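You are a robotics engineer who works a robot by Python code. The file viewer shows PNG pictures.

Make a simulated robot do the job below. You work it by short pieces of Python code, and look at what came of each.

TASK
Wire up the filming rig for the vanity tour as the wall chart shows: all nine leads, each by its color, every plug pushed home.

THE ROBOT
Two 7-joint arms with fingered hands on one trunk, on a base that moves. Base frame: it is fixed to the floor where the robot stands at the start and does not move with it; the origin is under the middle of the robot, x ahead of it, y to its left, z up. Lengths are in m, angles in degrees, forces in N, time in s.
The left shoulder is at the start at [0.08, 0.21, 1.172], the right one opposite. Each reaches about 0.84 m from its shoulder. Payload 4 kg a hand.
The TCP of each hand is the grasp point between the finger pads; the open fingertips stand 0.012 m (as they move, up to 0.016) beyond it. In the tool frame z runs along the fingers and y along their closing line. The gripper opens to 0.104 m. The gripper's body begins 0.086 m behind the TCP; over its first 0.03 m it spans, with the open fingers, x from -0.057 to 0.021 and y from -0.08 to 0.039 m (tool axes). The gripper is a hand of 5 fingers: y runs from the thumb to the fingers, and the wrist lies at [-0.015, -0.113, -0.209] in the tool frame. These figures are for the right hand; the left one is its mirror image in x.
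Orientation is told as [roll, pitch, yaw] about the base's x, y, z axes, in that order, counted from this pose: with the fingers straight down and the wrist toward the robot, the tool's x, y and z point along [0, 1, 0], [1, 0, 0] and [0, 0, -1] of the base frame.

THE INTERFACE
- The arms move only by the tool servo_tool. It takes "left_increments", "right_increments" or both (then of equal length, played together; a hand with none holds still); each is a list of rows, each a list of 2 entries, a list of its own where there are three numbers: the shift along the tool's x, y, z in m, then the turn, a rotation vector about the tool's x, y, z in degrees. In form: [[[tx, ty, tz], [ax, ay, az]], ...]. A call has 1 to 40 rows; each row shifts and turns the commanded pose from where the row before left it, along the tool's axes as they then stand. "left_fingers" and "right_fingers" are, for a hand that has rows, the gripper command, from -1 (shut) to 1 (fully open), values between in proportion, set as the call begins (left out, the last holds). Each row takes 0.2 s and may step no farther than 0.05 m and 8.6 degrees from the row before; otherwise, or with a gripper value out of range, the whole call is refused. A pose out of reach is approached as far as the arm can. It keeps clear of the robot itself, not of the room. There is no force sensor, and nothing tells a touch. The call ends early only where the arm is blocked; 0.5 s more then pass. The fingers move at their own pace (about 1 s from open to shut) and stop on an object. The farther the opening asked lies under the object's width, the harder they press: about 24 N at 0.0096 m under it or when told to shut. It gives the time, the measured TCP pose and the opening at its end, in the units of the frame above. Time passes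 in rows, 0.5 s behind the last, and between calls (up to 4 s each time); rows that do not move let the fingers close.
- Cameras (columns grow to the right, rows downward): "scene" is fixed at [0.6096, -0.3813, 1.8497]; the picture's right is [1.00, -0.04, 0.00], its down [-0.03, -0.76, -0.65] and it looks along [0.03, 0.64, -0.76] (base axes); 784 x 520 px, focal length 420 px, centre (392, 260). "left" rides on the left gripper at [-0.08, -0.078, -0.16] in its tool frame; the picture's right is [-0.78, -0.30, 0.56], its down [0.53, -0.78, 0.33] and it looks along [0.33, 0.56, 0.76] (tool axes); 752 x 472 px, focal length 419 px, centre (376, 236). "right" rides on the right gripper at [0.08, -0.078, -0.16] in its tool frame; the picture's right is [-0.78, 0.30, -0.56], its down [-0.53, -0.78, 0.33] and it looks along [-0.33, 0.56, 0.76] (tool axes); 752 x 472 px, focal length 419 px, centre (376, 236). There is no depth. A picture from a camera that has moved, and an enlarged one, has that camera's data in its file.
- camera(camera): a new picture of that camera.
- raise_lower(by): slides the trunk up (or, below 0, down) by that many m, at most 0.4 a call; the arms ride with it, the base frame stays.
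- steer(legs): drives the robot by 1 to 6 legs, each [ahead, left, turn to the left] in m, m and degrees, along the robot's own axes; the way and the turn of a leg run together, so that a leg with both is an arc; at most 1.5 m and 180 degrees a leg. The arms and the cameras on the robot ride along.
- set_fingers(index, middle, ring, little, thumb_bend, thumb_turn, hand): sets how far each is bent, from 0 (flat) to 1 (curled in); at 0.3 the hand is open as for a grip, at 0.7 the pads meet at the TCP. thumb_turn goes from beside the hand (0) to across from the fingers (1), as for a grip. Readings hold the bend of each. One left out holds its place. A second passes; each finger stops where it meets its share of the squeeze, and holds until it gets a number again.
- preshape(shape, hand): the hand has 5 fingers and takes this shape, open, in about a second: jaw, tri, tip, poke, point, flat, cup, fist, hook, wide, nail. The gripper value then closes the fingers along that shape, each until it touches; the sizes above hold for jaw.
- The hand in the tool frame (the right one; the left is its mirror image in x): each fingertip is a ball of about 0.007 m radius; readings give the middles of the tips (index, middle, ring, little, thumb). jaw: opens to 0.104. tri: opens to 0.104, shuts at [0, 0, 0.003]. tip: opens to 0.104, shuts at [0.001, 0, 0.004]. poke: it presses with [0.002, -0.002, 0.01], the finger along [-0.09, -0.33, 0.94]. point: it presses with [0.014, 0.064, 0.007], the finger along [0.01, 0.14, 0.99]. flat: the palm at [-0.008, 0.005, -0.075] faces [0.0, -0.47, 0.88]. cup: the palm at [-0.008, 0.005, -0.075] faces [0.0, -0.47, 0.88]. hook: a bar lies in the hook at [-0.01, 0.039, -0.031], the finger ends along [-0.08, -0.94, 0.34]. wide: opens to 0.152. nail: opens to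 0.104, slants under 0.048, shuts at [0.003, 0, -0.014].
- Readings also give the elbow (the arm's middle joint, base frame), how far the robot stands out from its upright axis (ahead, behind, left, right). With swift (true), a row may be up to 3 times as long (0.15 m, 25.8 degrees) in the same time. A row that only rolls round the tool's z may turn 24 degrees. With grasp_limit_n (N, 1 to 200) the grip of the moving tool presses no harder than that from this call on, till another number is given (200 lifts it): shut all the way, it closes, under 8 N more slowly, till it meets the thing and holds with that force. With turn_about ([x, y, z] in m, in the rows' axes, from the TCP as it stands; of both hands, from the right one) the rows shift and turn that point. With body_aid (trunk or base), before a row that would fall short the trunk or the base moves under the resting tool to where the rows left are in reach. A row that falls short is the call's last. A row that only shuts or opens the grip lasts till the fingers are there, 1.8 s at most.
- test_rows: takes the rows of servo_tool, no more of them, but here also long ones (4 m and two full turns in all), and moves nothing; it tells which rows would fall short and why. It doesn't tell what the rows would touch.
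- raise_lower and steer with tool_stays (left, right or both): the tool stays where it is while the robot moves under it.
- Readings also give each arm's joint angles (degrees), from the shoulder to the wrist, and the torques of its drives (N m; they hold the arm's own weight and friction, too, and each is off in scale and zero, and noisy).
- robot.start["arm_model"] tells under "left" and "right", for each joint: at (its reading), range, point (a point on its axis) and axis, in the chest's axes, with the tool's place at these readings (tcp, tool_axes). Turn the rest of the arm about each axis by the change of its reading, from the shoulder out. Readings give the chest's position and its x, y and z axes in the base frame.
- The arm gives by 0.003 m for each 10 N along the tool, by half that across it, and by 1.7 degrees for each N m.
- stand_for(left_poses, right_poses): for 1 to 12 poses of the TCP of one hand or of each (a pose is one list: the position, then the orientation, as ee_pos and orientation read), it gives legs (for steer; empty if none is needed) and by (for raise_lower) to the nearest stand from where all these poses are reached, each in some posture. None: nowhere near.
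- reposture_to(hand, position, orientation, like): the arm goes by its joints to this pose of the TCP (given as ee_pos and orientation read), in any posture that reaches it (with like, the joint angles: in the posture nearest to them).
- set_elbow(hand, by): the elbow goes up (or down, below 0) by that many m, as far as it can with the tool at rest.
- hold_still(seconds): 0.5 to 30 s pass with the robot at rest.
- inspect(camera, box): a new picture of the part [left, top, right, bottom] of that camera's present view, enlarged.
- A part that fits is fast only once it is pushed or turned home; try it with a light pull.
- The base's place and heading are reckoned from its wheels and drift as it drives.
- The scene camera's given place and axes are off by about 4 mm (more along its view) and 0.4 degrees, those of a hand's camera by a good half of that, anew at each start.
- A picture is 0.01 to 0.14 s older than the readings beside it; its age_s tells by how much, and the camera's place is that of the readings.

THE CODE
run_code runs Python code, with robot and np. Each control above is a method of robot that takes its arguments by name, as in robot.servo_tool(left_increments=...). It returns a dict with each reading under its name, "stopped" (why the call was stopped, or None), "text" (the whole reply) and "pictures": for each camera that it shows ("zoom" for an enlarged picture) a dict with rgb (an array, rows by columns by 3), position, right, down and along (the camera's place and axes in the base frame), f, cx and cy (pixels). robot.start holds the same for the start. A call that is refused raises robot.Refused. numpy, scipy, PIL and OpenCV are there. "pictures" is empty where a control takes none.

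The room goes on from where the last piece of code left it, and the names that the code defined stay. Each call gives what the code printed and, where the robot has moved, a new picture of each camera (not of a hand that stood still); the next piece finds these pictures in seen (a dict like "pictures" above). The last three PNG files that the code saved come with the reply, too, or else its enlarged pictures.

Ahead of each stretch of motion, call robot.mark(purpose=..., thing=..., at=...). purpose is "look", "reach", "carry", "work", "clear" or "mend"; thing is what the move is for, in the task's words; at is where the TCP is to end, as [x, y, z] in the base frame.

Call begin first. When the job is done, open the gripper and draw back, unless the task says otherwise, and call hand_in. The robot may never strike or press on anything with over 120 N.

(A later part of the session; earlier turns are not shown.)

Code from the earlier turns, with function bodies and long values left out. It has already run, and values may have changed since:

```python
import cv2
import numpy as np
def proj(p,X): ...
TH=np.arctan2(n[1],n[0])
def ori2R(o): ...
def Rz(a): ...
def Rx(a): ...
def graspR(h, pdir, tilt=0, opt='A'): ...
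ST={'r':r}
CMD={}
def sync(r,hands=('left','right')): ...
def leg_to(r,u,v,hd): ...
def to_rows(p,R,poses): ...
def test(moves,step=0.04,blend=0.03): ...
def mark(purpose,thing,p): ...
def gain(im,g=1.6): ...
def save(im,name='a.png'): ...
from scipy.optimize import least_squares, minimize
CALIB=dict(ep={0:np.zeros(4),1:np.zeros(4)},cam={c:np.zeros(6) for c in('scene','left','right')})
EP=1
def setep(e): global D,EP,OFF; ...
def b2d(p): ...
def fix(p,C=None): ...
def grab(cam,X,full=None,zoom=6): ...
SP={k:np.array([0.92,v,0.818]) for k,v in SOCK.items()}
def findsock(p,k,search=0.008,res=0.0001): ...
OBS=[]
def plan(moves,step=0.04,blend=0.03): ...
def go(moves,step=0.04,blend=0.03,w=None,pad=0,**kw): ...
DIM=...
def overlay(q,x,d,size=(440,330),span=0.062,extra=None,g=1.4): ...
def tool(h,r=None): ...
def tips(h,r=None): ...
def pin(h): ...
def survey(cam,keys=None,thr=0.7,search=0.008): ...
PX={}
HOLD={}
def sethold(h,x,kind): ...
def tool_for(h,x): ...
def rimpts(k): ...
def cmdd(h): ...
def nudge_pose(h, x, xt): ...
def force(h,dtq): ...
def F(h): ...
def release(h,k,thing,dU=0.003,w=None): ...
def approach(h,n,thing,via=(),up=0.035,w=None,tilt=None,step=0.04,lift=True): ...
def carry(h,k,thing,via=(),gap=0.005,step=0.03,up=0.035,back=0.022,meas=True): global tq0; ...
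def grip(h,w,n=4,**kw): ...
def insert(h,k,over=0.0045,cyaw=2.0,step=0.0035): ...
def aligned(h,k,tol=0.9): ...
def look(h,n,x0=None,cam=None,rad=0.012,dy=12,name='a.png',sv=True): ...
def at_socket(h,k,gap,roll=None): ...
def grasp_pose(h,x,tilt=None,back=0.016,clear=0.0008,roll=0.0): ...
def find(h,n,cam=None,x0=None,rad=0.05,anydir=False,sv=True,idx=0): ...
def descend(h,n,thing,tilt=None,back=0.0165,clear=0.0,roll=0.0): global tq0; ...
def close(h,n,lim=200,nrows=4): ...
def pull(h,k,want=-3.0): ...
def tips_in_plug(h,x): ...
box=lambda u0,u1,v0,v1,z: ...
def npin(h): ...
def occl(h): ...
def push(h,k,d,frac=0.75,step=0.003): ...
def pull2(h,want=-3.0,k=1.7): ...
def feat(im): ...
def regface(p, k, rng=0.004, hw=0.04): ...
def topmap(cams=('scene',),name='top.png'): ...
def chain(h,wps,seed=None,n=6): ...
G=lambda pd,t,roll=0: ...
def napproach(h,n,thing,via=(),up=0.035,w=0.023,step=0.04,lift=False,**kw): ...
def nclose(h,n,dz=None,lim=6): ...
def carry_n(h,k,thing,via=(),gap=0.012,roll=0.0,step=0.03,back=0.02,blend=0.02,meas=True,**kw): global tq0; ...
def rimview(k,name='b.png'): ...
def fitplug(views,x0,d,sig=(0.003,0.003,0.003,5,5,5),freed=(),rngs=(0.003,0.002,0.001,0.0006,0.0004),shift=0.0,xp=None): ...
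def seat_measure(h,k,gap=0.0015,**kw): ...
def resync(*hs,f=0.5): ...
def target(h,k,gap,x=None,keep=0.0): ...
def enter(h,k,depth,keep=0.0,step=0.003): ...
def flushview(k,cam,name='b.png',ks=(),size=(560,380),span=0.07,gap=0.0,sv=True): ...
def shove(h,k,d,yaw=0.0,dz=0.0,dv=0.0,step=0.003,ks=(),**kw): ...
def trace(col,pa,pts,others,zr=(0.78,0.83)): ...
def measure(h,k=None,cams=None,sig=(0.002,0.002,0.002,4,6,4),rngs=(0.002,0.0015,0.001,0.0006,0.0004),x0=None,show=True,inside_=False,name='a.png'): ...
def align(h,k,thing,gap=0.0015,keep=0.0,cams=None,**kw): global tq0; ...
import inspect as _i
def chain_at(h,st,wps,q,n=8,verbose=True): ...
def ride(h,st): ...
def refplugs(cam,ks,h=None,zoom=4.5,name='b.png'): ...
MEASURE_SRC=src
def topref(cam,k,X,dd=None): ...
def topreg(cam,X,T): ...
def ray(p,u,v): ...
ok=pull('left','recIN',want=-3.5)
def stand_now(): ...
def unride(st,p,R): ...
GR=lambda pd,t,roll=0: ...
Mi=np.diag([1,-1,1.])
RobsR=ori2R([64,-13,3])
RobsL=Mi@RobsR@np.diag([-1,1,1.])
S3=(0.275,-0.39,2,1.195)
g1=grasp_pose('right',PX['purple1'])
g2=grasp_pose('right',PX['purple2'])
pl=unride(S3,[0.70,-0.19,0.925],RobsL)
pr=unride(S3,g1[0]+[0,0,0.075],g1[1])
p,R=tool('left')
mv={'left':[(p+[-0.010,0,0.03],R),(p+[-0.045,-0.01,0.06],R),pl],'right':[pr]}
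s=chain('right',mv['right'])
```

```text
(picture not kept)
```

```python
mark('reach','purple lead, first plug',g1[0])
r=go(mv,step=0.04,blend=0.025,w={'right':0.033})
if not r['stopped']:
    leg=leg_to(ST['r'],S3[0],S3[1],S3[2]);print(leg)
    r=robot.steer(legs=[leg]);print(r['stopped']);sync(r);print(stand_now())
    CALIB['ep'][3]=CALIB['ep'][2].copy();setep(3)
    print(tool('left')[0],tool('right')[0])
```

```text
left rows 23 at [ 0.7242 -0.5479  0.9239] err mm [-1.6  1.  -1.1] deg [ 0.13 -0.14 -0.16] w 0.0253 q [6, 6, 35, 97, 75, -96, -16] elb z 0.8954
right rows 23 at [ 0.5102 -0.7629  0.8658] err mm [ 0.8  1.3 -0.1] deg [ 0.07 -0.07 -0.05] w 0.0336 q [-20, -9, 26, 120, 34, -72, 12] elb z 0.8998
[-0.0089, 0.0118, 43.2]
None
(np.float64(0.27859244558988644), np.float64(-0.39170847033692996), np.float64(2.103167013015728), 1.1949)
[ 0.6984 -0.1922  0.9245] [ 0.6894 -0.4963  0.8654]
at 394 s; pictures: scene, right, left
```

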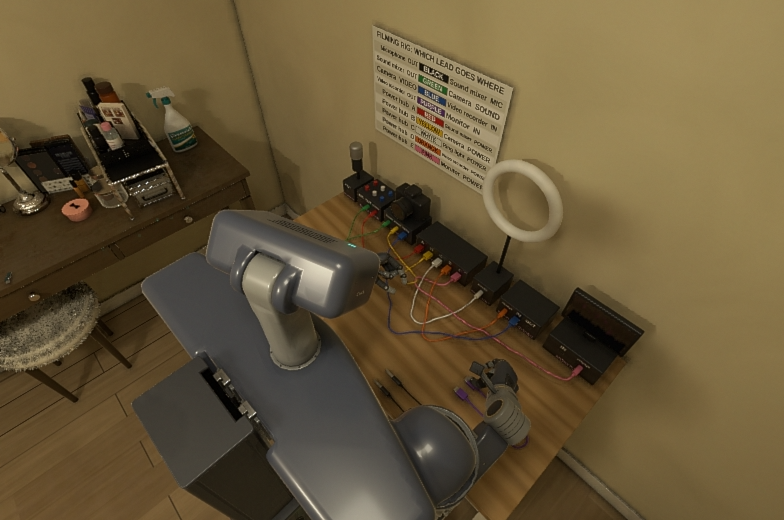

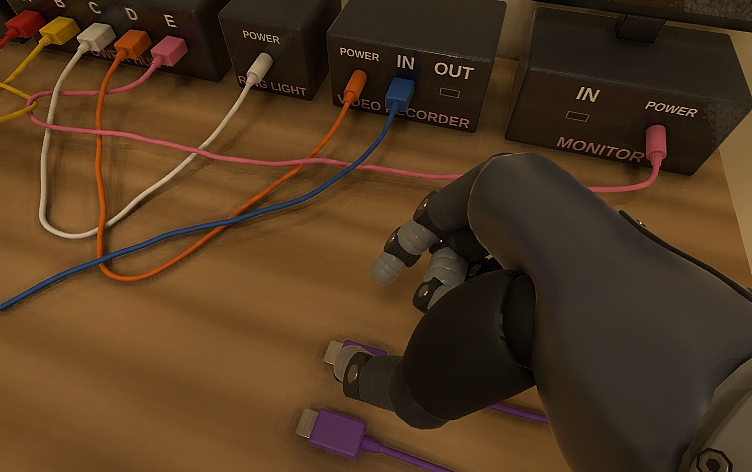

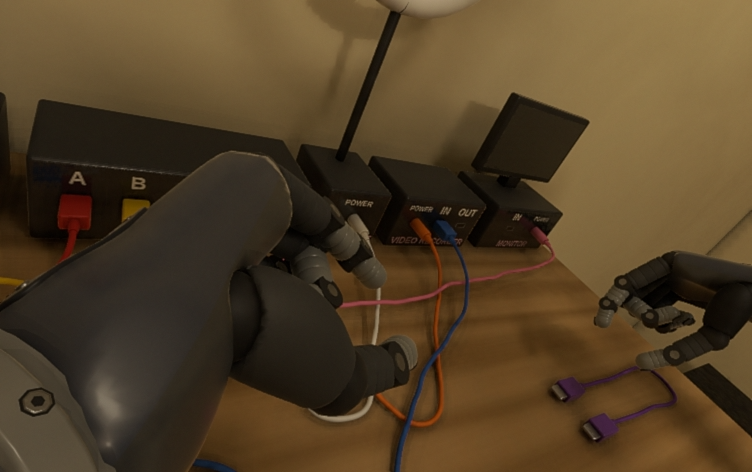

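```python
def fit_epoch(e,extra=()):
    ob=[o for o in OBS if o[0]['cam']!='scene' and o[0]['ep']==e];x0=CALIB['ep'][e].copy()
    def res(x,raw=False):
        C=dict(ep=dict(CALIB['ep']),cam=CALIB['cam']);C['ep'][e]=x;out=[]
        for p,X,uv in [(p,SP[k],uv) for p,k,uv in ob]+list(extra):
            q=fix(p,C);d=(X-q['position'])@q['along'];out+=list((proj(q,X)-uv)/q['f']*d*1000)
        return np.array(out) if raw else np.r_[np.array(out)/0.6,(x-x0)/[0.01,0.01,0.0004,0.006]]
    s=least_squares(res,x0,x_scale=0.001);CALIB['ep'][e]=s.x;setep(EP);print('epoch',e,(s.x*1000).round(1),'res mm',res(s.x,True).round(2).tolist())
survey('left',['recOUT','monIN'],0.7,0.02);survey('right',['recOUT','monIN'],0.7,0.02)
fit_epoch(3);sync(ST['r'])
PS1=PX['purple1'].copy();PS2=PX['purple2'].copy()
ims=[look('right','purple2',cam='right',rad=0.012,sv=False),look('left','purple2',cam='left',rad=0.012,sv=False),look('left','purple1',cam='left',rad=0.012,sv=False)]
save(np.hstack(ims),'a.png')
```

```text
left [('recOUT', [0.22, -0.86], 0.96), ('monIN', [0.19, -0.86], 0.96)]
right [('recOUT', [0.26, -1.78], 0.88), ('monIN', [0.6, -1.75], 0.88)]
epoch 3 [-3.2 -2.6 -0.3  3.8] res mm [0.27, 0.21, 0.37, 0.2, -0.52, -0.69, 0.28, -0.53]
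purple2 right [ 0.6473 -0.4761 89.3749] [(102, 90)] shift [ 0.5 -0.8] 0.2
purple2 left [ 0.6471 -0.475  89.357 ] [(103, 102)] shift [-0.3  1.2] -0.0
purple1 left [ 0.6891 -0.4754 89.3263] [(101, 100)] shift [0.2 0.4] 0.3
at 394 s; pictures: a.png
```

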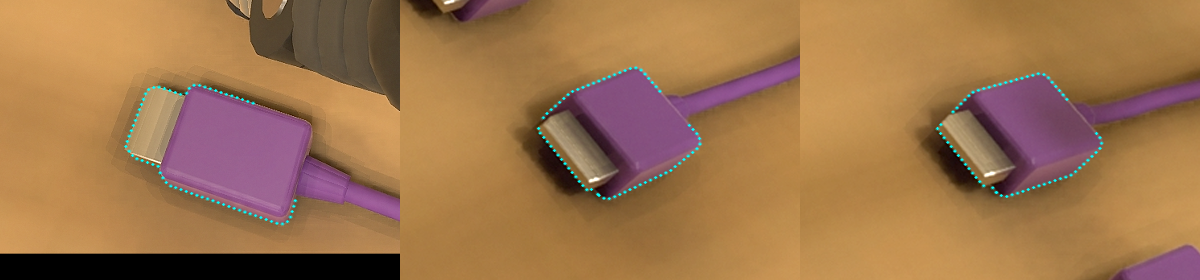

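```python
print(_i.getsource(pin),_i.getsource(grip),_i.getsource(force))
pg,Rg=grasp_pose('right',PX['purple1'],None,0.0165,0.0);mark('reach','purple lead, first plug',pg);tq0=np.array(ST['r']['right_joint torques'])
r=go({'right':[(pg+[0,0,0.02],Rg),(pg,Rg)]},step=0.018,blend=0.008,w={'right':0.0295},grasp_limit_n=200)
print(tips('right')[[0,4]].round(4).tolist(),tips_in_plug('right',PX['purple1']).tolist(),F('right'))
im=look('right','purple1',rad=0.006)
```

```text
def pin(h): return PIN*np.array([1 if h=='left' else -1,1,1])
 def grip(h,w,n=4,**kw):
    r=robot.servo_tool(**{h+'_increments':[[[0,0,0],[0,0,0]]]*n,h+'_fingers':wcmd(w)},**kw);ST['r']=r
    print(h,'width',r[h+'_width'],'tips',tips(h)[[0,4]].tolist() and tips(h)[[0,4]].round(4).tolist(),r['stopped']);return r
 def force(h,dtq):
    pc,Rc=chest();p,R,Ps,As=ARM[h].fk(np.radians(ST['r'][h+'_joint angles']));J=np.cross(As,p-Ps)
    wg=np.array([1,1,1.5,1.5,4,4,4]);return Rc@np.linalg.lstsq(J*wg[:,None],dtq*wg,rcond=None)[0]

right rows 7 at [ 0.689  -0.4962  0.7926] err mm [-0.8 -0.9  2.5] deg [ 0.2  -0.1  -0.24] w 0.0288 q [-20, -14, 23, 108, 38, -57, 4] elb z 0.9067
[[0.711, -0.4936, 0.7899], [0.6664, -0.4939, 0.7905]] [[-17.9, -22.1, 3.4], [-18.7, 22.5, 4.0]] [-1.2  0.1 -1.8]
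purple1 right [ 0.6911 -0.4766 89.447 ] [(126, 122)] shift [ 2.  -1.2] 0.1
at 395 s; pictures: scene, right, a.png
```

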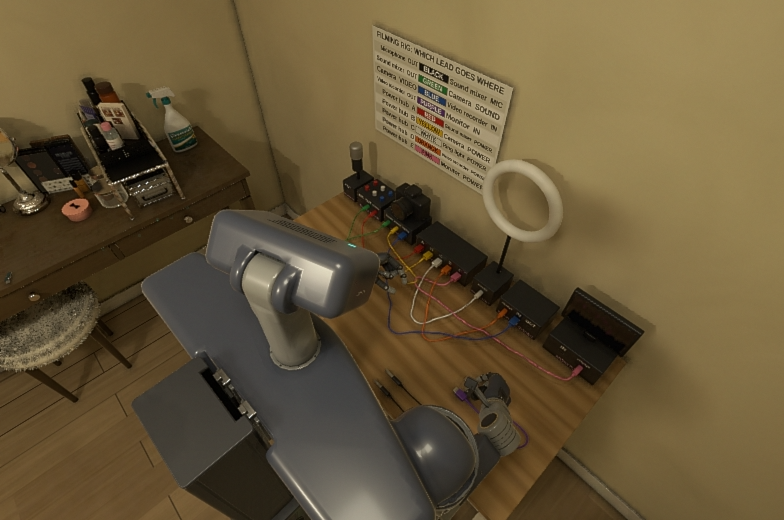

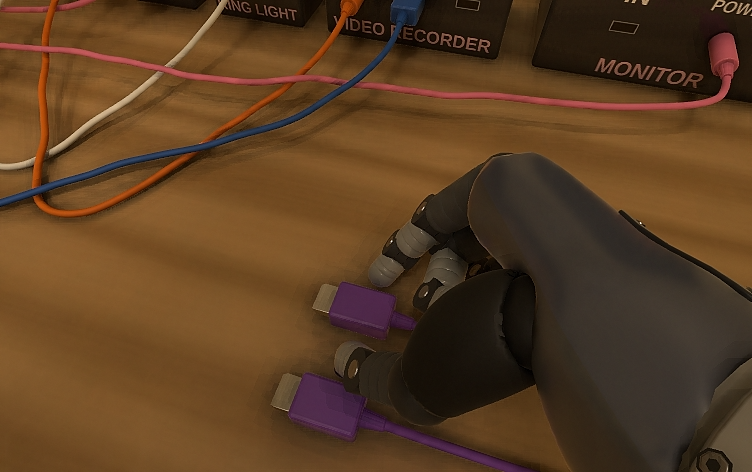

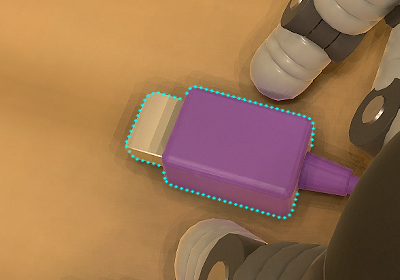

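```python
g=grab('left',np.array([0.68,-0.49,0.79]),None,6);q=fix(g);im=gain(g['rgb'],1.3).copy()
for t_ in tips('right')[[0,4]]:
    uv=proj(q,t_);rr=0.007/((t_-q['position'])@q['along'])*q['f'];cv2.circle(im,(int(uv[0]),int(uv[1])),int(rr),(0,255,255),1)
save(im,'a.png')
```

```text
at 395 s; pictures: a.png
```

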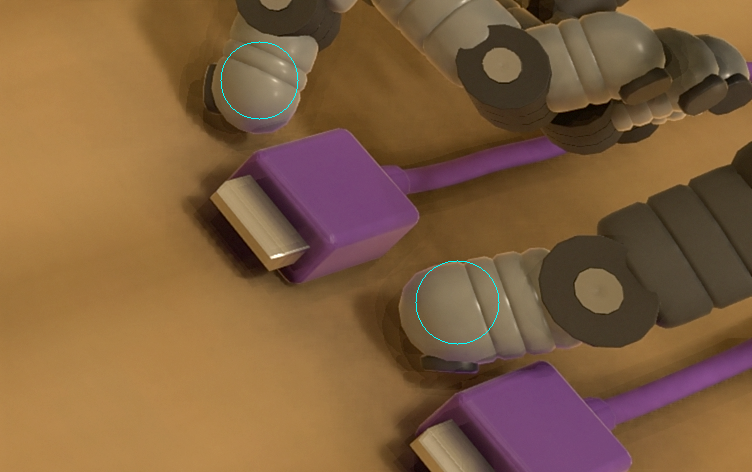

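```python
x=close('right','purple1');print(tips_in_plug('right',x))
ok=max(abs(tips_in_plug('right',x)[:,2]))<5.5 and ST['r']['right_width']>0.005
pt,Rt=tool_for('right',at_socket('right','monIN',0.005));print(pt,ok)
```

```text
right width 0.0117 tips [[0.7006, -0.4932, 0.7897], [0.6741, -0.4928, 0.7902]] None

plug [ 0.688  -0.4764  0.7863 89.8544  0.0715 -0.5709] [(91, 78)] vs guess [-3.1  0.2 -0.2  0.4  0.1 -0.6]
[[-16.7 -12.7   3.3]
 [-16.3  13.8   4.1]]
[ 0.8866 -0.6018  0.8256] True
at 396 s; pictures: scene, right, g.png
```

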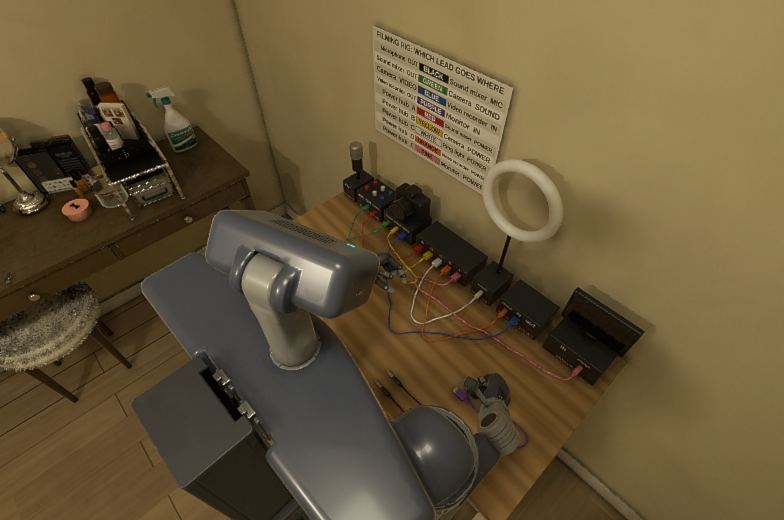

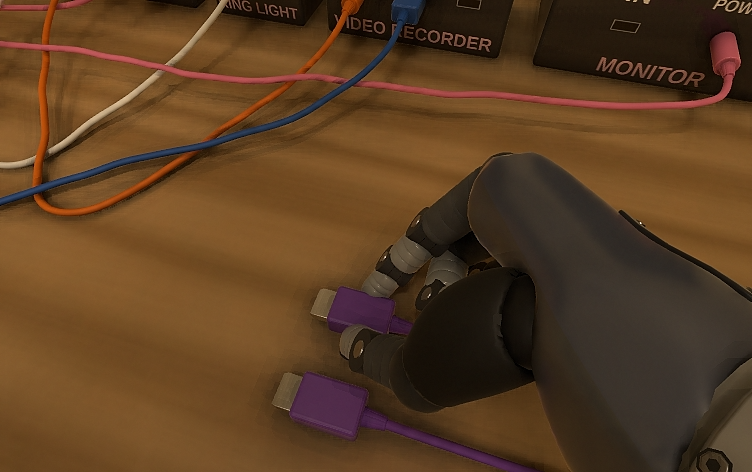

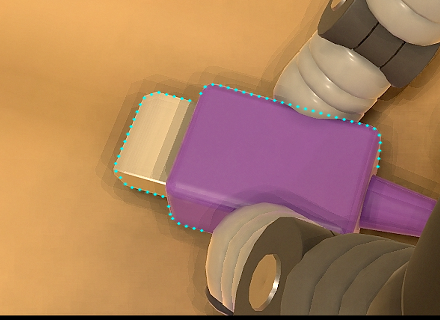

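```python
via=[(np.array([0.74,-0.53,0.85]),GR(65,35)),(np.array([0.83,-0.59,0.852]),GR(15,35))]
x=carry('right','monIN','purple lead, plug to monitor IN',via=via,up=0.035,back=0.016,step=0.032)
print(tips_in_plug('right',x))
```

```text
right rows 19 at [ 0.8852 -0.6032  0.8256] err mm [-1.5 -1.4  0.1] deg [-0.37  0.13 -0.24] w 0.0127 q [-22, 26, 10, 74, -50, -80, 116] elb z 0.9173
 right reg [-4.4  1.4] mm (face 0.86) left reg [-1.4 -0.1] mm (rim 0.95)
plug [ 0.9028 -0.6021  0.8183  0.6984 -1.4364  2.2269] [(90, 76), (66, 42)] vs guess [-1.7  0.3 -1.5  0.9 -1.3  2.6]
  tip - socket mm [-8.16 -1.1  -1.66] body gap 17.16
[[-16.  -14.5   3.9]
 [-15.9  13.6   3.6]]
at 401 s; pictures: scene, right, a.png
```

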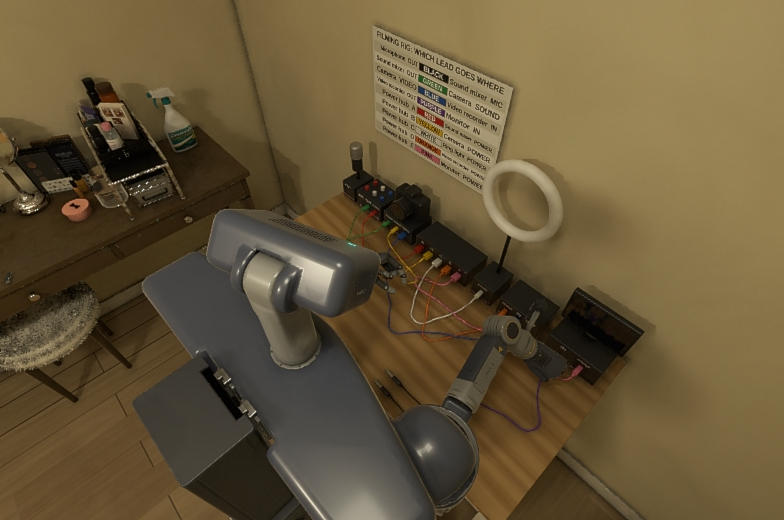

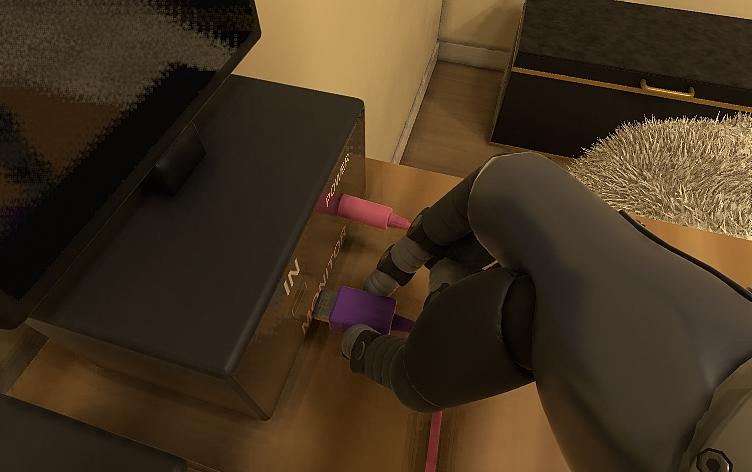

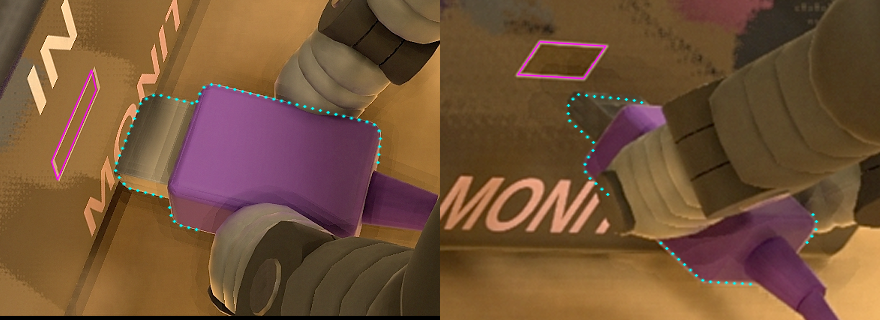

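```python
MEASURE_SRC=MEASURE_SRC.replace("findsock(g,k,0.004 if c!=other(h) else 0.014)","findsock(g,k,0.008 if c!=other(h) else 0.014)").replace("regface(g,k,0.004 if c==h else 0.006)","regface(g,k,0.007)")
exec(MEASURE_SRC)
x=measure('right','monIN',rngs=(0.002,0.001,0.0006,0.0004))
g=grab('right',SP['monIN'],None,4);print(regface(g,'monIN',0.007),findsock(g,'monIN',0.008)[:2],fix(g)['position'])
```

```text
right reg [-4.4  1.4] mm (face 0.86) left reg [-1.4 -0.1] mm (rim 0.95)
plug [ 0.9029 -0.6023  0.8181  0.5528 -1.9362  2.165 ] [(90, 76), (66, 41)] vs guess [ 0.  -0.1 -0.2 -0.1 -0.5 -0.1]
  tip - socket mm [-8.12 -1.23 -1.93] body gap 17.12
(array([-0.0039, -0.0021,  0.0013]), 0.8573805093765259) (array([0.    , 0.002 , 0.0037]), 0.3703654706478119) [ 0.8646 -0.5234  0.9984]
at 401 s; pictures: a.png
```

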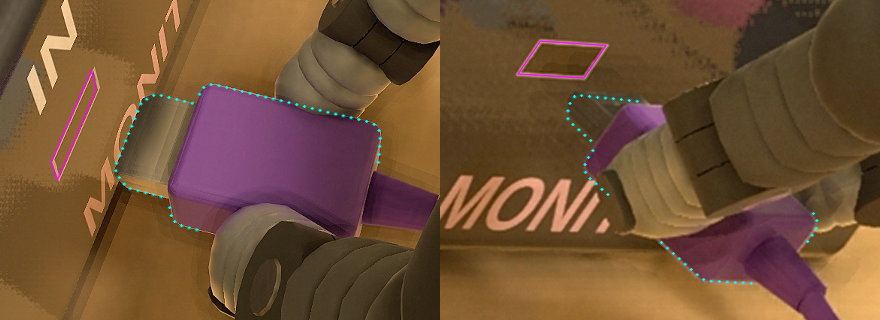

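```python
x=align('right','monIN','purple lead, plug into monitor IN',gap=0.002)
```

```text
right rows 5 at [ 0.8931 -0.5997  0.8261] err mm [ 0.6  0.3 -0.5] deg [-0.04  0.21 -0.12] w 0.0127 q [-22, 27, 10, 72, -52, -79, 120] elb z 0.9183
 right reg [-3.9 -0.8] mm (face 0.74) left reg [-1.9 -0.2] mm (face 0.84)
plug [ 0.9088 -0.5986  0.8218  1.8477  3.2727 -3.9403] [(87, 56), (59, 40)] vs guess [-0.2  2.4  2.1  1.8  3.3 -3.9]
  tip - socket mm [-2.2   2.65  2.61] body gap 11.18
[[-14.2, -14.7, 1.0], [-13.4, 13.3, 2.8]]
at 402 s; pictures: scene, right, a.png
```

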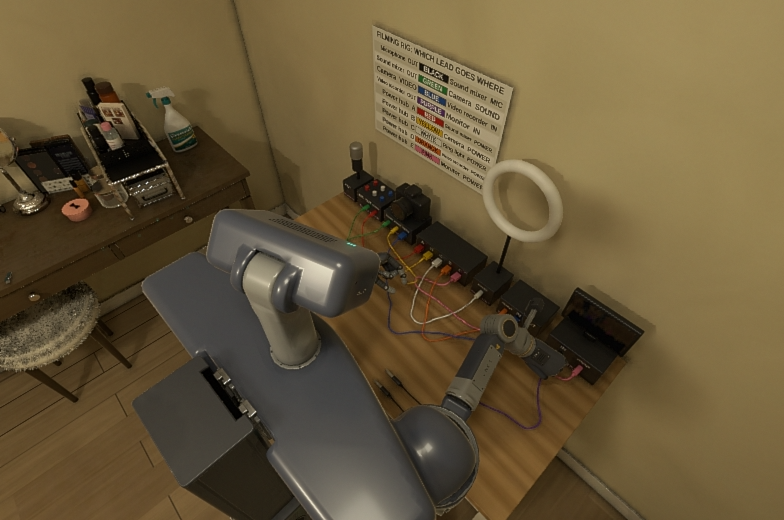

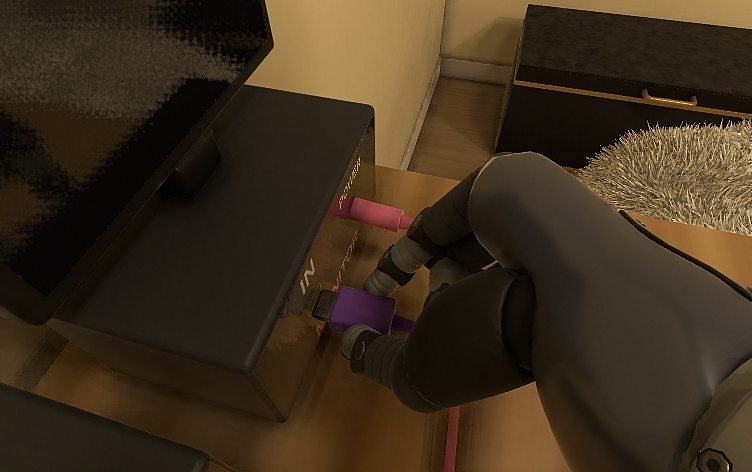

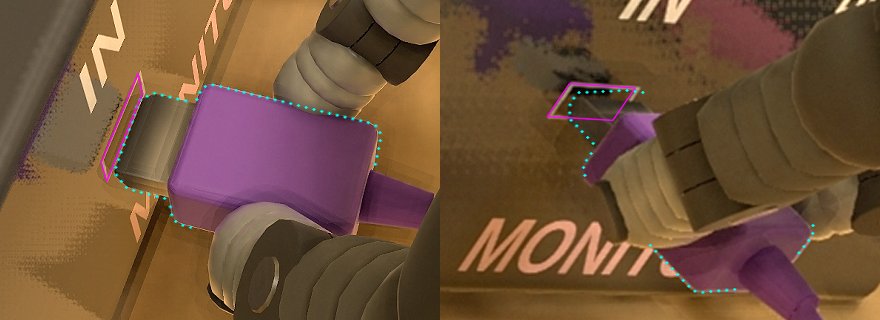

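```python
best=None
for dz,dv,pit in ((0,0,1.5),(0.001,0.0015,1.5),(0,0.0015,0),(0.0015,0.001,0)):
    x0=np.r_[0.909,SP['monIN'][1]+dv,SP['monIN'][2]+dz,0,pit,-1.5]
    x=measure('right','monIN',x0=x0,sig=(0.002,0.002,0.002,2,1.5,1.5),rngs=(0.0015,0.001,0.0006,0.0004),show=False)
    sc=sum(b/a for a,b in ST['info'])
    if best is None or sc>best[0]:best=(sc,x,ST['qq'])
x=best[1];ST['x']=x;sethold('right',x,'hdmi')
save(np.hstack([overlay(q,x,DIM['hdmi'],(650,480),0.056,[rimpts('monIN')],1.9) for q in best[2]]),'a.png')
```

```text
right reg [-3.9 -0.8] mm (face 0.74) left reg [-1.9 -0.2] mm (face 0.84)
plug [ 0.9091 -0.5993  0.8205  0.6221  1.1875 -0.2717] [(89, 69), (58, 50)] vs guess [ 0.1  1.7  0.8  0.6 -0.3  1.2]
  tip - socket mm [-1.89  1.76  1.  ] body gap 10.89
 right reg [-3.9 -0.8] mm (face 0.74) left reg [-1.9 -0.2] mm (face 0.84)
plug [ 0.9091 -0.5993  0.8205  0.5839  1.1647 -0.4011] [(89, 68), (58, 47)] vs guess [ 0.1  0.2 -0.2  0.6 -0.3  1.1]
  tip - socket mm [-1.89  1.77  0.99] body gap 10.89
 right reg [-3.9 -0.8] mm (face 0.74) left reg [-1.9 -0.2] mm (face 0.84)
plug [ 0.9091 -0.5993  0.8205  0.5349  1.0665 -0.466 ] [(89, 72), (58, 49)] vs guess [0.1 0.2 0.8 0.5 1.1 1. ]
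  tip - socket mm [-1.89  1.75  0.96] body gap 10.89
 right reg [-3.9 -0.8] mm (face 0.74) left reg [-1.9 -0.2] mm (face 0.84)
plug [ 0.9091 -0.5993  0.8205  0.6404  1.2639 -0.1411] [(89, 69), (58, 52)] vs guess [ 0.1  0.7 -0.7  0.6  1.3  1.4]
  tip - socket mm [-1.88  1.75  0.98] body gap 10.88
at 402 s; pictures: a.png
```

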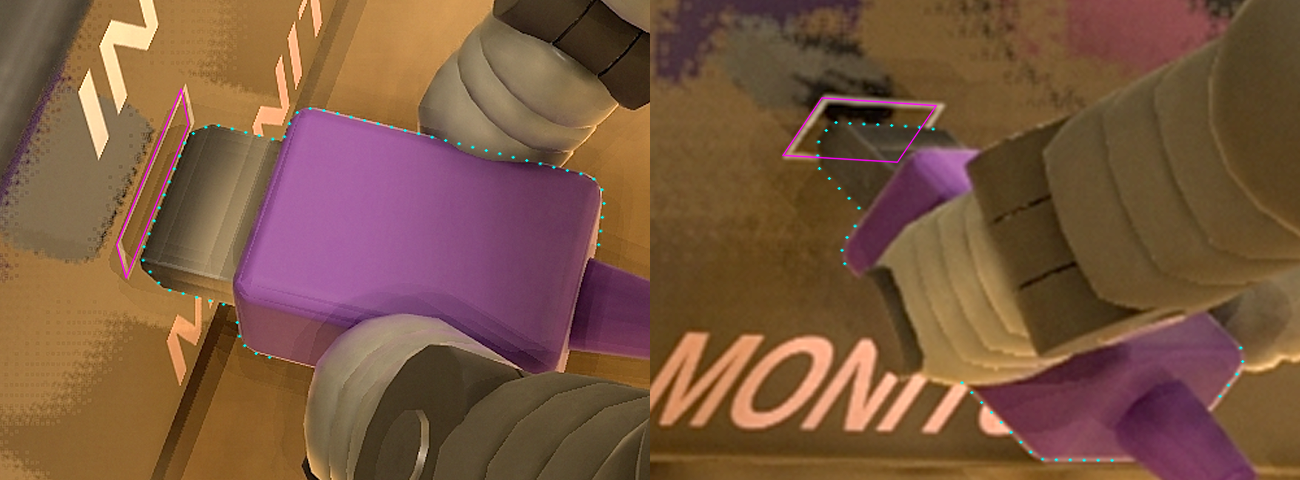

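```python
def align2(h,k,thing,gap=0.0013,**kw):
    global tq0
    x=ST['x'];x0=target(h,k,gap);wp=[nudge_pose(h,x,x0)]
    mark('work',thing,wp[-1][0]+[gap+DIM[HOLD[h][2]]['tl'],0,0])
    r=go({h:wp},step=0.008,pad=2,blend=0.003,**kw);tq0=np.array(r[h+'_joint torques'])
    x=measure(h,k,x0=x0,sig=(0.002,0.002,0.002,2,1.5,1.5),rngs=(0.002,0.0015,0.001,0.0006,0.0004));print(tips_in_plug(h,x).tolist());return x
x=align2('right','monIN','purple lead, plug into monitor IN')
if aligned('right','monIN',1.0):
    x=insert('right','monIN',over=0.0062,cyaw=4.5)
```

```text
right rows 1 at [ 0.8929 -0.602   0.8253] err mm [-0.3 -0.4 -0.8] deg [-0.16 -0.26  0.  ] w 0.0127 q [-22, 28, 10, 71, -52, -79, 119] elb z 0.9204
 right reg [-2.6 -1.3] mm (face 0.68) left reg [-1.8 -0.3] mm (face 0.84)
plug [ 0.9101 -0.6016  0.8201  0.2762  0.8862  0.1805] [(91, 77), (57, 50)] vs guess [ 0.4 -0.7  0.4  0.3  0.9  0.2]
  tip - socket mm [-0.86 -0.65  0.51] body gap 9.86
[[-15.5, -14.1, 2.4], [-15.2, 13.9, 2.2]]
right rows 12 at [ 0.9046 -0.6002  0.8268] err mm [-4.8 -0.8  0.8] deg [-0.38  0.51 -0.27] w 0.0113 q [-22, 34, 10, 62, -54, -83, 123] elb z 0.9362
F [12.4  0.  -2.1]
 right reg [-4.2 -0. ] mm (face 0.62) left reg [-2.1 -0.2] mm (face 0.80)
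plug [ 0.9201 -0.6006  0.8199 -1.1413 -0.5129 -1.2742] [(47, 37), (40, 37)] vs guess [ 1.6  0.3  0.2 -1.1 -0.5 -1.3]
  tip - socket mm [9.05 0.13 0.17] body gap -0.06
[[-14.9, -12.6, 3.6], [-15.1, 13.8, 3.4]]
at 406 s; pictures: scene, right, a.png, b.png
```

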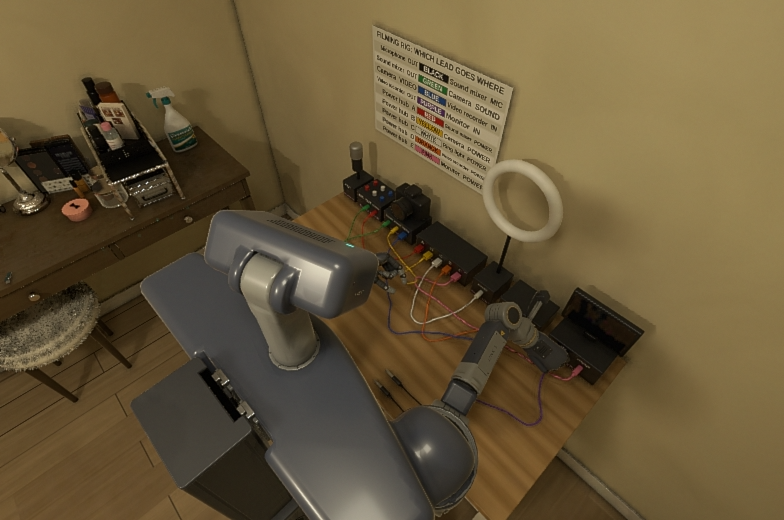

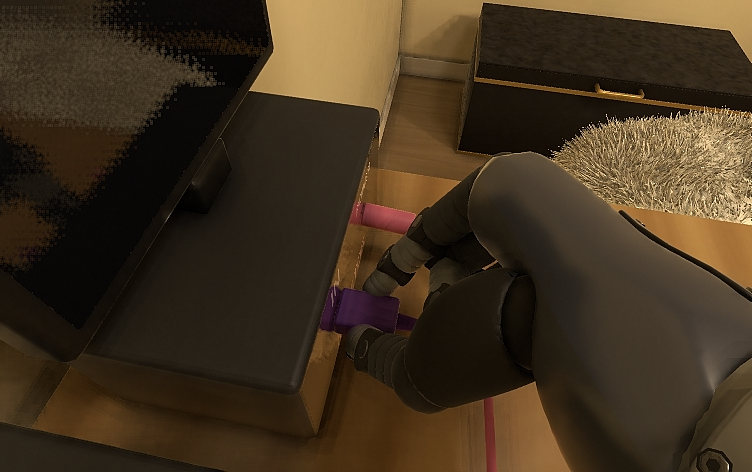

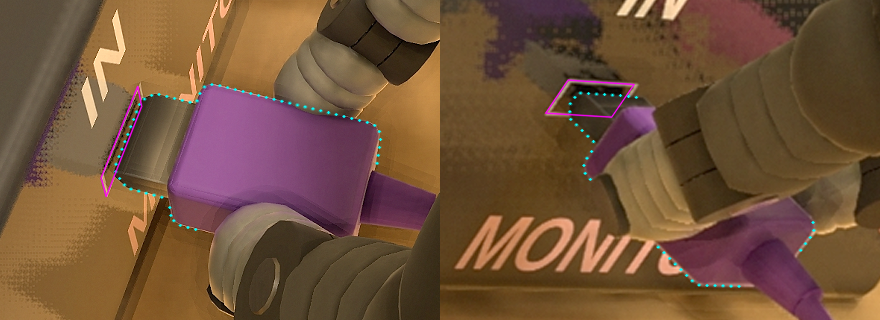

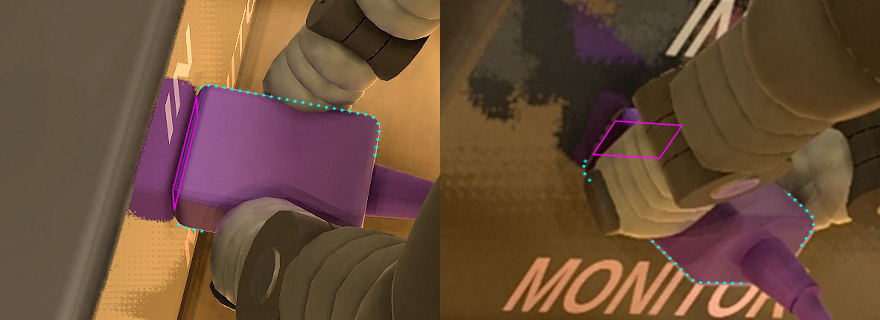

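```python
ok=pull('right','monIN',want=-3.5);print(ok)
if ok: r=release('right','monIN','purple lead, plug in monitor IN',dU=0.002,w=0.025)
a=find('left','purple2',cam='left',rad=0.06,anydir=True)
```

```text
right rows 5 at [ 0.9017 -0.6002  0.8259] err mm [ 1.7  0.3 -0.1] deg [-0.15  0.12  0.25] w 0.0112 q [-22, 31, 10, 67, -53, -80, 120] elb z 0.9227
pull F [-5.8  0.3  1.8]
 right reg [-4.  -0.6] mm (face 0.64) left reg [-1.4 -0.4] mm (face 0.82)
plug [ 0.9195 -0.6007  0.8196 -4.9262 -1.2478  1.6953] [(48, 38), (44, 42)] vs guess [ 1.   0.2 -0.1 -4.9 -1.2  1.7]
  tip - socket mm [ 8.43 -0.54 -0.27] body gap 0.53
[[-14.1, -14.4, 4.6], [-14.0, 14.0, 4.2]]
True
right rows 1 at [ 0.9014 -0.6001  0.8248] err mm [-0.6  0.5 -1.2] deg [-0.24  0.23 -0.05] w 0.0272 q [-21, 31, 10, 67, -53, -80, 120] elb z 0.9261
purple2 left blobs [([0.648, -0.487], 89, 167)]
purple2 left [  0.6428  -0.4738 113.6835] [(102, 101)] shift [-5.1 -0.7] 24.3
at 408 s; pictures: scene, right, b.png, a.png
```

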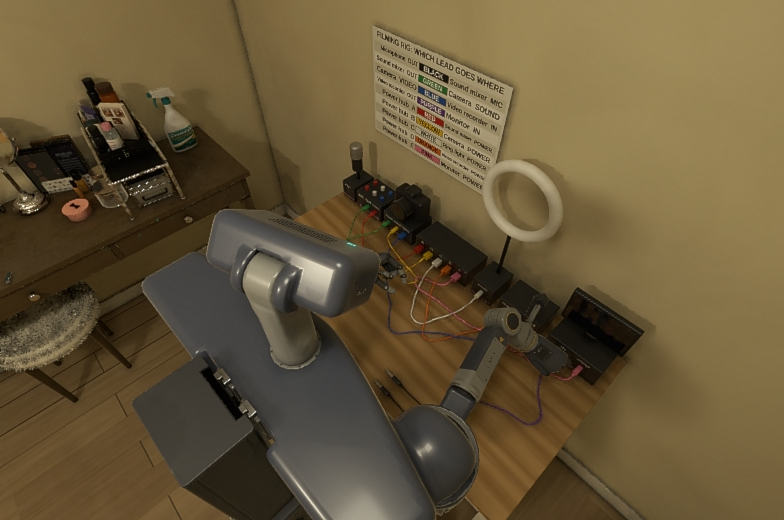

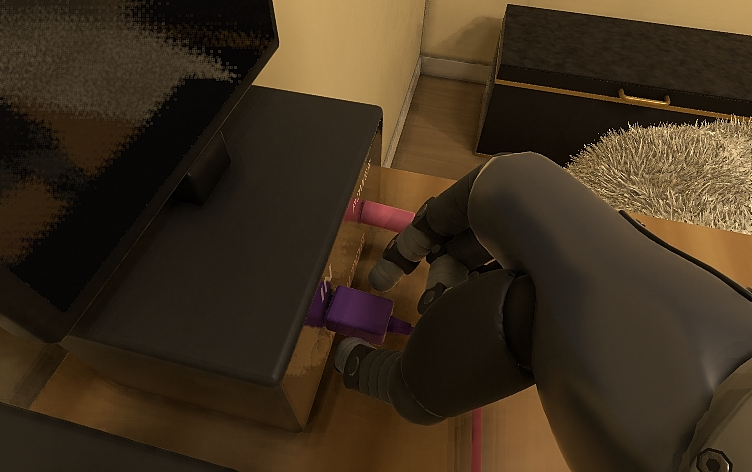

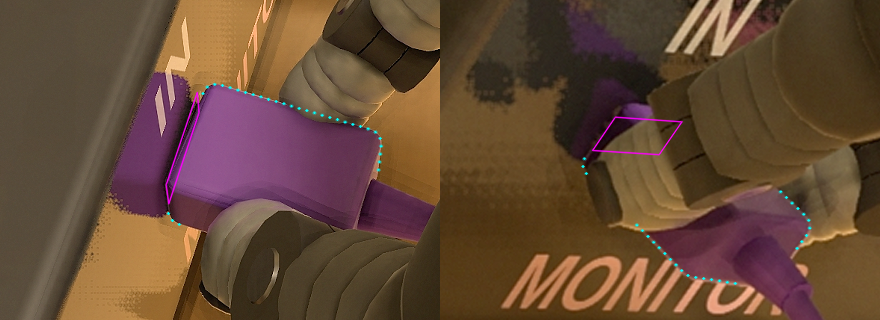

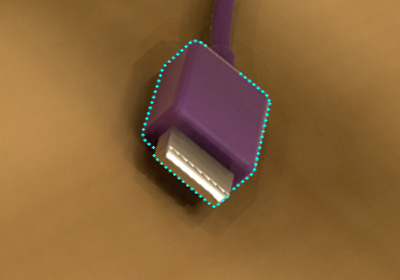

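```python
p,R=tool('right');g2=grasp_pose('right',PX['purple2'])
via=[(np.array([0.76,-0.55,0.875]),GR(55,35))]
wp=[(p+[-0.012,0,0.028],R),(p+[-0.04,0,0.06],R)]+via+[(g2[0]+[0,0,0.07],g2[1]),(g2[0]+[0,0,0.035],g2[1]),g2]
via2=[(np.array([0.71,-0.50,0.85]),GR(85,35)),(np.array([0.82,-0.495,0.858]),GR(18,35))]
wp2=[(g2[0]+[0,0,0.035],g2[1])]+via2+[(np.array([0.905,-0.495,0.825]),GR(-4,35))]
s=chain('right',wp+wp2)
ps=plan({'right':wp+wp2},0.05,0.02)['right'];print(len(ps))
t=robot.test_rows(right_increments=to_rows(*CMD['right'],ps[1::2] if len(ps)>40 else ps));print(t['text'])
save(np.zeros((8,8,3),np.uint8),'a.png')
```

```text
[ 0.889 -0.6    0.853] [-22.  31.  10.  72. -53. -84. 117.] 0.0001 elb [ 0.49 -0.54  0.93] wr [ 0.77 -0.47  1.01]
[ 0.861 -0.6    0.885] [-24.  28.   9.  82. -52. -90. 112.] 0.0001 elb [ 0.47 -0.55  0.92] wr [ 0.74 -0.47  1.04]
[ 0.76  -0.55   0.875] [-15.  -3.  14. 117.   0. -65.  50.] 0.0001 elb [ 0.33 -0.61  0.9 ] wr [ 0.59 -0.59  1.04]
[ 0.651 -0.491  0.861] [-11.  -2.  25. 113.  47. -92. -14.] 0.0 elb [ 0.33 -0.6   0.9 ] wr [ 0.6  -0.66  1.02]
[ 0.651 -0.491  0.826] [-11.  -5.  25. 108.  48. -86. -18.] 0.0001 elb [ 0.32 -0.6   0.9 ] wr [ 0.6  -0.66  0.99]
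[ 0.651 -0.491  0.791] [-12.  -7.  24. 102.  49. -80. -23.] 0.0001 elb [ 0.31 -0.61  0.9 ] wr [ 0.6  -0.66  0.95]
[ 0.651 -0.491  0.826] [-11.  -5.  25. 108.  48. -86. -18.] 0.0001 elb [ 0.32 -0.6   0.9 ] wr [ 0.6  -0.66  0.99]
[ 0.71 -0.5   0.85] [-14.  -7.  19. 115.  30. -67.  13.] 0.0 elb [ 0.31 -0.61  0.9 ] wr [ 0.59 -0.62  1.01]
[ 0.82  -0.495  0.858] [-27.  17.  -2.  92. -43. -85. 109.] 0.0001 elb [ 0.42 -0.57  0.9 ] wr [ 0.66 -0.43  1.02]
[ 0.905 -0.495  0.825] [-28.  40.   1.  52. -50. -88. 134.] 0.0 elb [ 0.52 -0.51  0.95] wr [ 0.78 -0.37  0.99]
31
every row is in reach
right fingertips at the last pose, as now bent (base frame): [[1.021, 0.2, 0.821], [0.975, 0.196, 0.863], [0.958, 0.186, 0.861], [0.948, 0.179, 0.857], [0.996, 0.233, 0.822]]
at 408 s; pictures: scene, a.png
```

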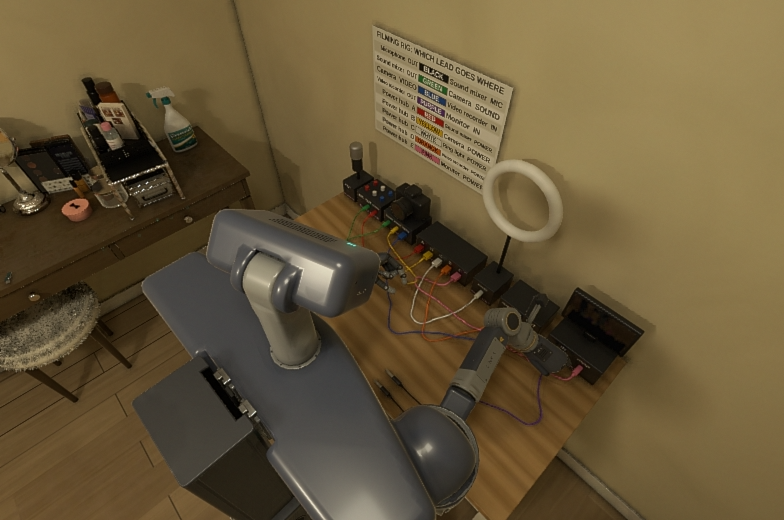

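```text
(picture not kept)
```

```python
r=approach('right','purple2','purple lead, second plug',via=via,w=0.032)
x_l=PX['purple2'].copy()
im=look('right','purple2',rad=0.008);print(x_l[:4],PX['purple2'][:4])
```

```text
right rows 21 at [ 0.6514 -0.491   0.8243] err mm [-0.1  0.2 -1.6] deg [-0.13  0.05  0.2 ] w 0.034 q [-10, -5, 24, 109, 48, -86, -19] elb z 0.8991
purple2 right [  0.6432  -0.4756 114.1345] [(83, 80)] shift [ 0.5 -1.8] 0.5
[  0.6428  -0.4738   0.7865 113.6835] [  0.6432  -0.4756   0.7865 114.1345]
at 413 s; pictures: scene, right, a.png
```

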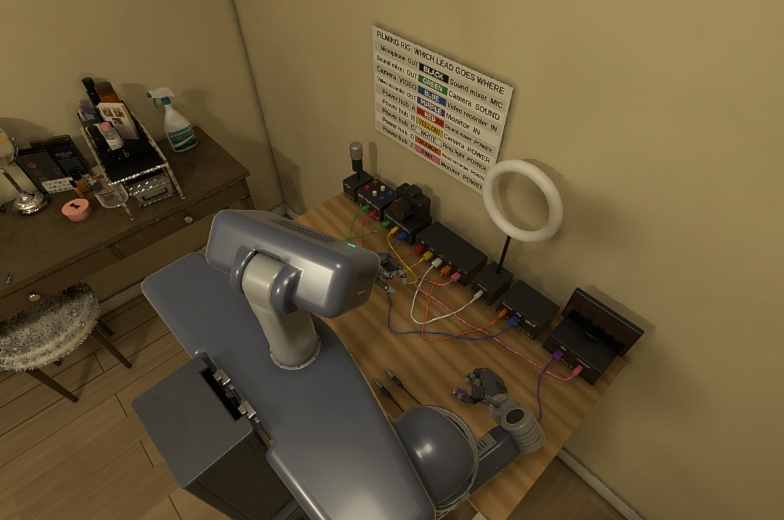

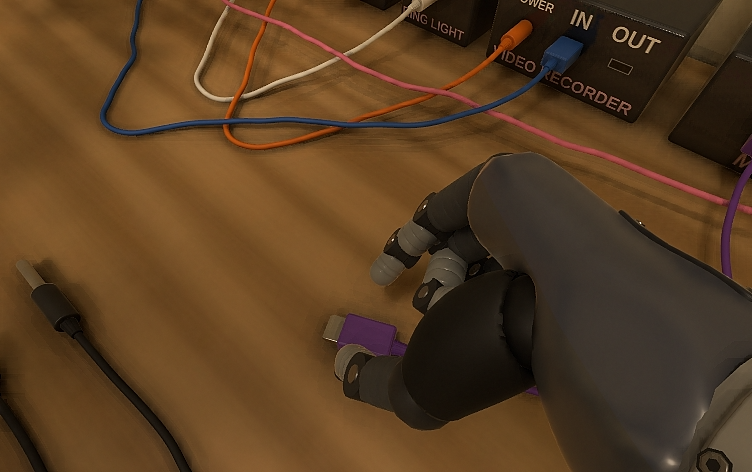

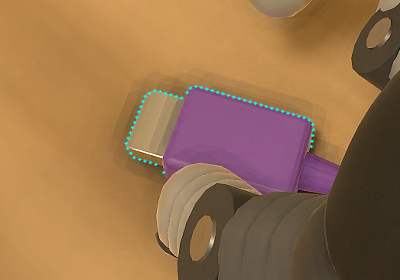

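```python
r=descend('right','purple2','purple lead, second plug',clear=-0.0005)
x=close('right','purple2');tp=tips_in_plug('right',x);print(tp)
if max(abs(tp[:,2]))<5.0 and ST['r']['right_width']>0.006:
    carry('right','recOUT','purple lead, plug to video recorder OUT',via=via2,up=0.035,back=0.016,step=0.032,meas=False)
    x=measure('right','recOUT',sig=(0.003,0.002,0.002,2,1.5,1.5),rngs=(0.003,0.002,0.0015,0.001,0.0006,0.0004));print(tips_in_plug('right',x))
```

```text
right rows 5 at [ 0.6507 -0.4951  0.7915] err mm [-1.5 -1.7  1.9] deg [ 0.09  0.04 -0.35] w 0.0334 q [-10, -6, 24, 103, 49, -82, -24] elb z 0.8989
tips [[0.6702, -0.483, 0.7888], [0.6286, -0.5036, 0.79]] F [-0.2  0.8 -5. ]
right width 0.0196 tips [[0.6645, -0.4851, 0.7895], [0.6383, -0.4965, 0.7907]] None

plug [  0.643   -0.4755   0.786  116.       0.1289  -0.8232] [(92, 80)] vs guess [-0.2  0.1 -0.5  1.9  0.1 -0.8]
[[-18.1 -15.1   3.4]
 [-16.8  13.3   5. ]]
at 416 s; pictures: scene, right, g.png
```

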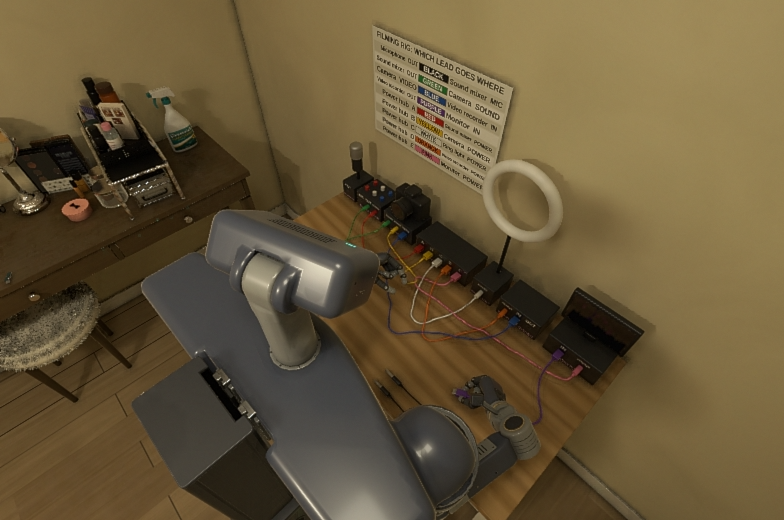

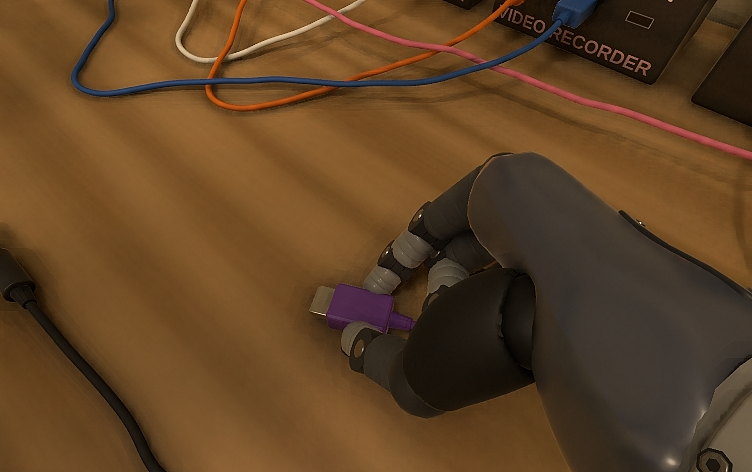

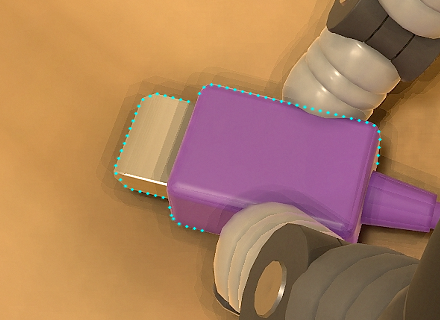

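```python
p,R=cmdd('right');mark('carry','purple lead, plug to video recorder OUT',SP['recOUT']-[0.035,0,-0.005])
r=go({'right':[(p+[0.002,0,0.028],R)]},step=0.012,w={'right':0.0},grasp_limit_n=200)
x=measure('right',None,cams=('right',),sig=(0.002,0.002,0.001,4,2,2),rngs=(0.003,0.002,0.001,0.0006,0.0004),name='g.png');tp=tips_in_plug('right',x);print(tp,ST['info'])
if ST['info'][0][1]>0.6*ST['info'][0][0]:
    carry('right','recOUT','purple lead, plug to video recorder OUT',via=via2,up=0,back=0.016,step=0.032,meas=False)
    x=measure('right','recOUT',sig=(0.003,0.002,0.002,2,1.5,1.5),rngs=(0.003,0.002,0.0015,0.001,0.0006,0.0004));print(tips_in_plug('right',x))
```

```text
right rows 5 at [ 0.6544 -0.4936  0.8177] err mm [ 0.1 -0.2  0.1] deg [-0.17  0.14 -0.45] w 0.0169 q [-10, -5, 24, 107, 48, -86, -20] elb z 0.8977

plug [  0.6453  -0.4747   0.8104 117.4883   1.2191   0.1046] [(92, 78)] vs guess [-0.2  1.1 -1.8  1.6  1.1  0.7]
[[-18.2 -13.8   4.6]
 [-17.9  14.7   6.7]] [(92, 78)]
right rows 23 at [ 0.8845 -0.493   0.829 ] err mm [-0.6  2.   1.6] deg [-0.22 -0.1   0.09] w 0.0176 q [-30, 37, 3, 60, -50, -91, 131] elb z 0.9413
 right reg [-2.8 -1.1] mm (face 0.68) left reg [-0.8  0.3] mm (rim 0.82)
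plug [ 0.9036 -0.4947  0.8223 -4.4417 -2.6326  1.584 ] [(91, 69), (51, 41)] vs guess [-1.7 -1.1  1.  -4.5 -2.7  1.8]
  tip - socket mm [-7.41  0.15  2.22] body gap 16.37
[[-17.7 -13.6   3.8]
 [-16.3  15.    4.1]]
at 422 s; pictures: scene, right, g.png, a.png
```

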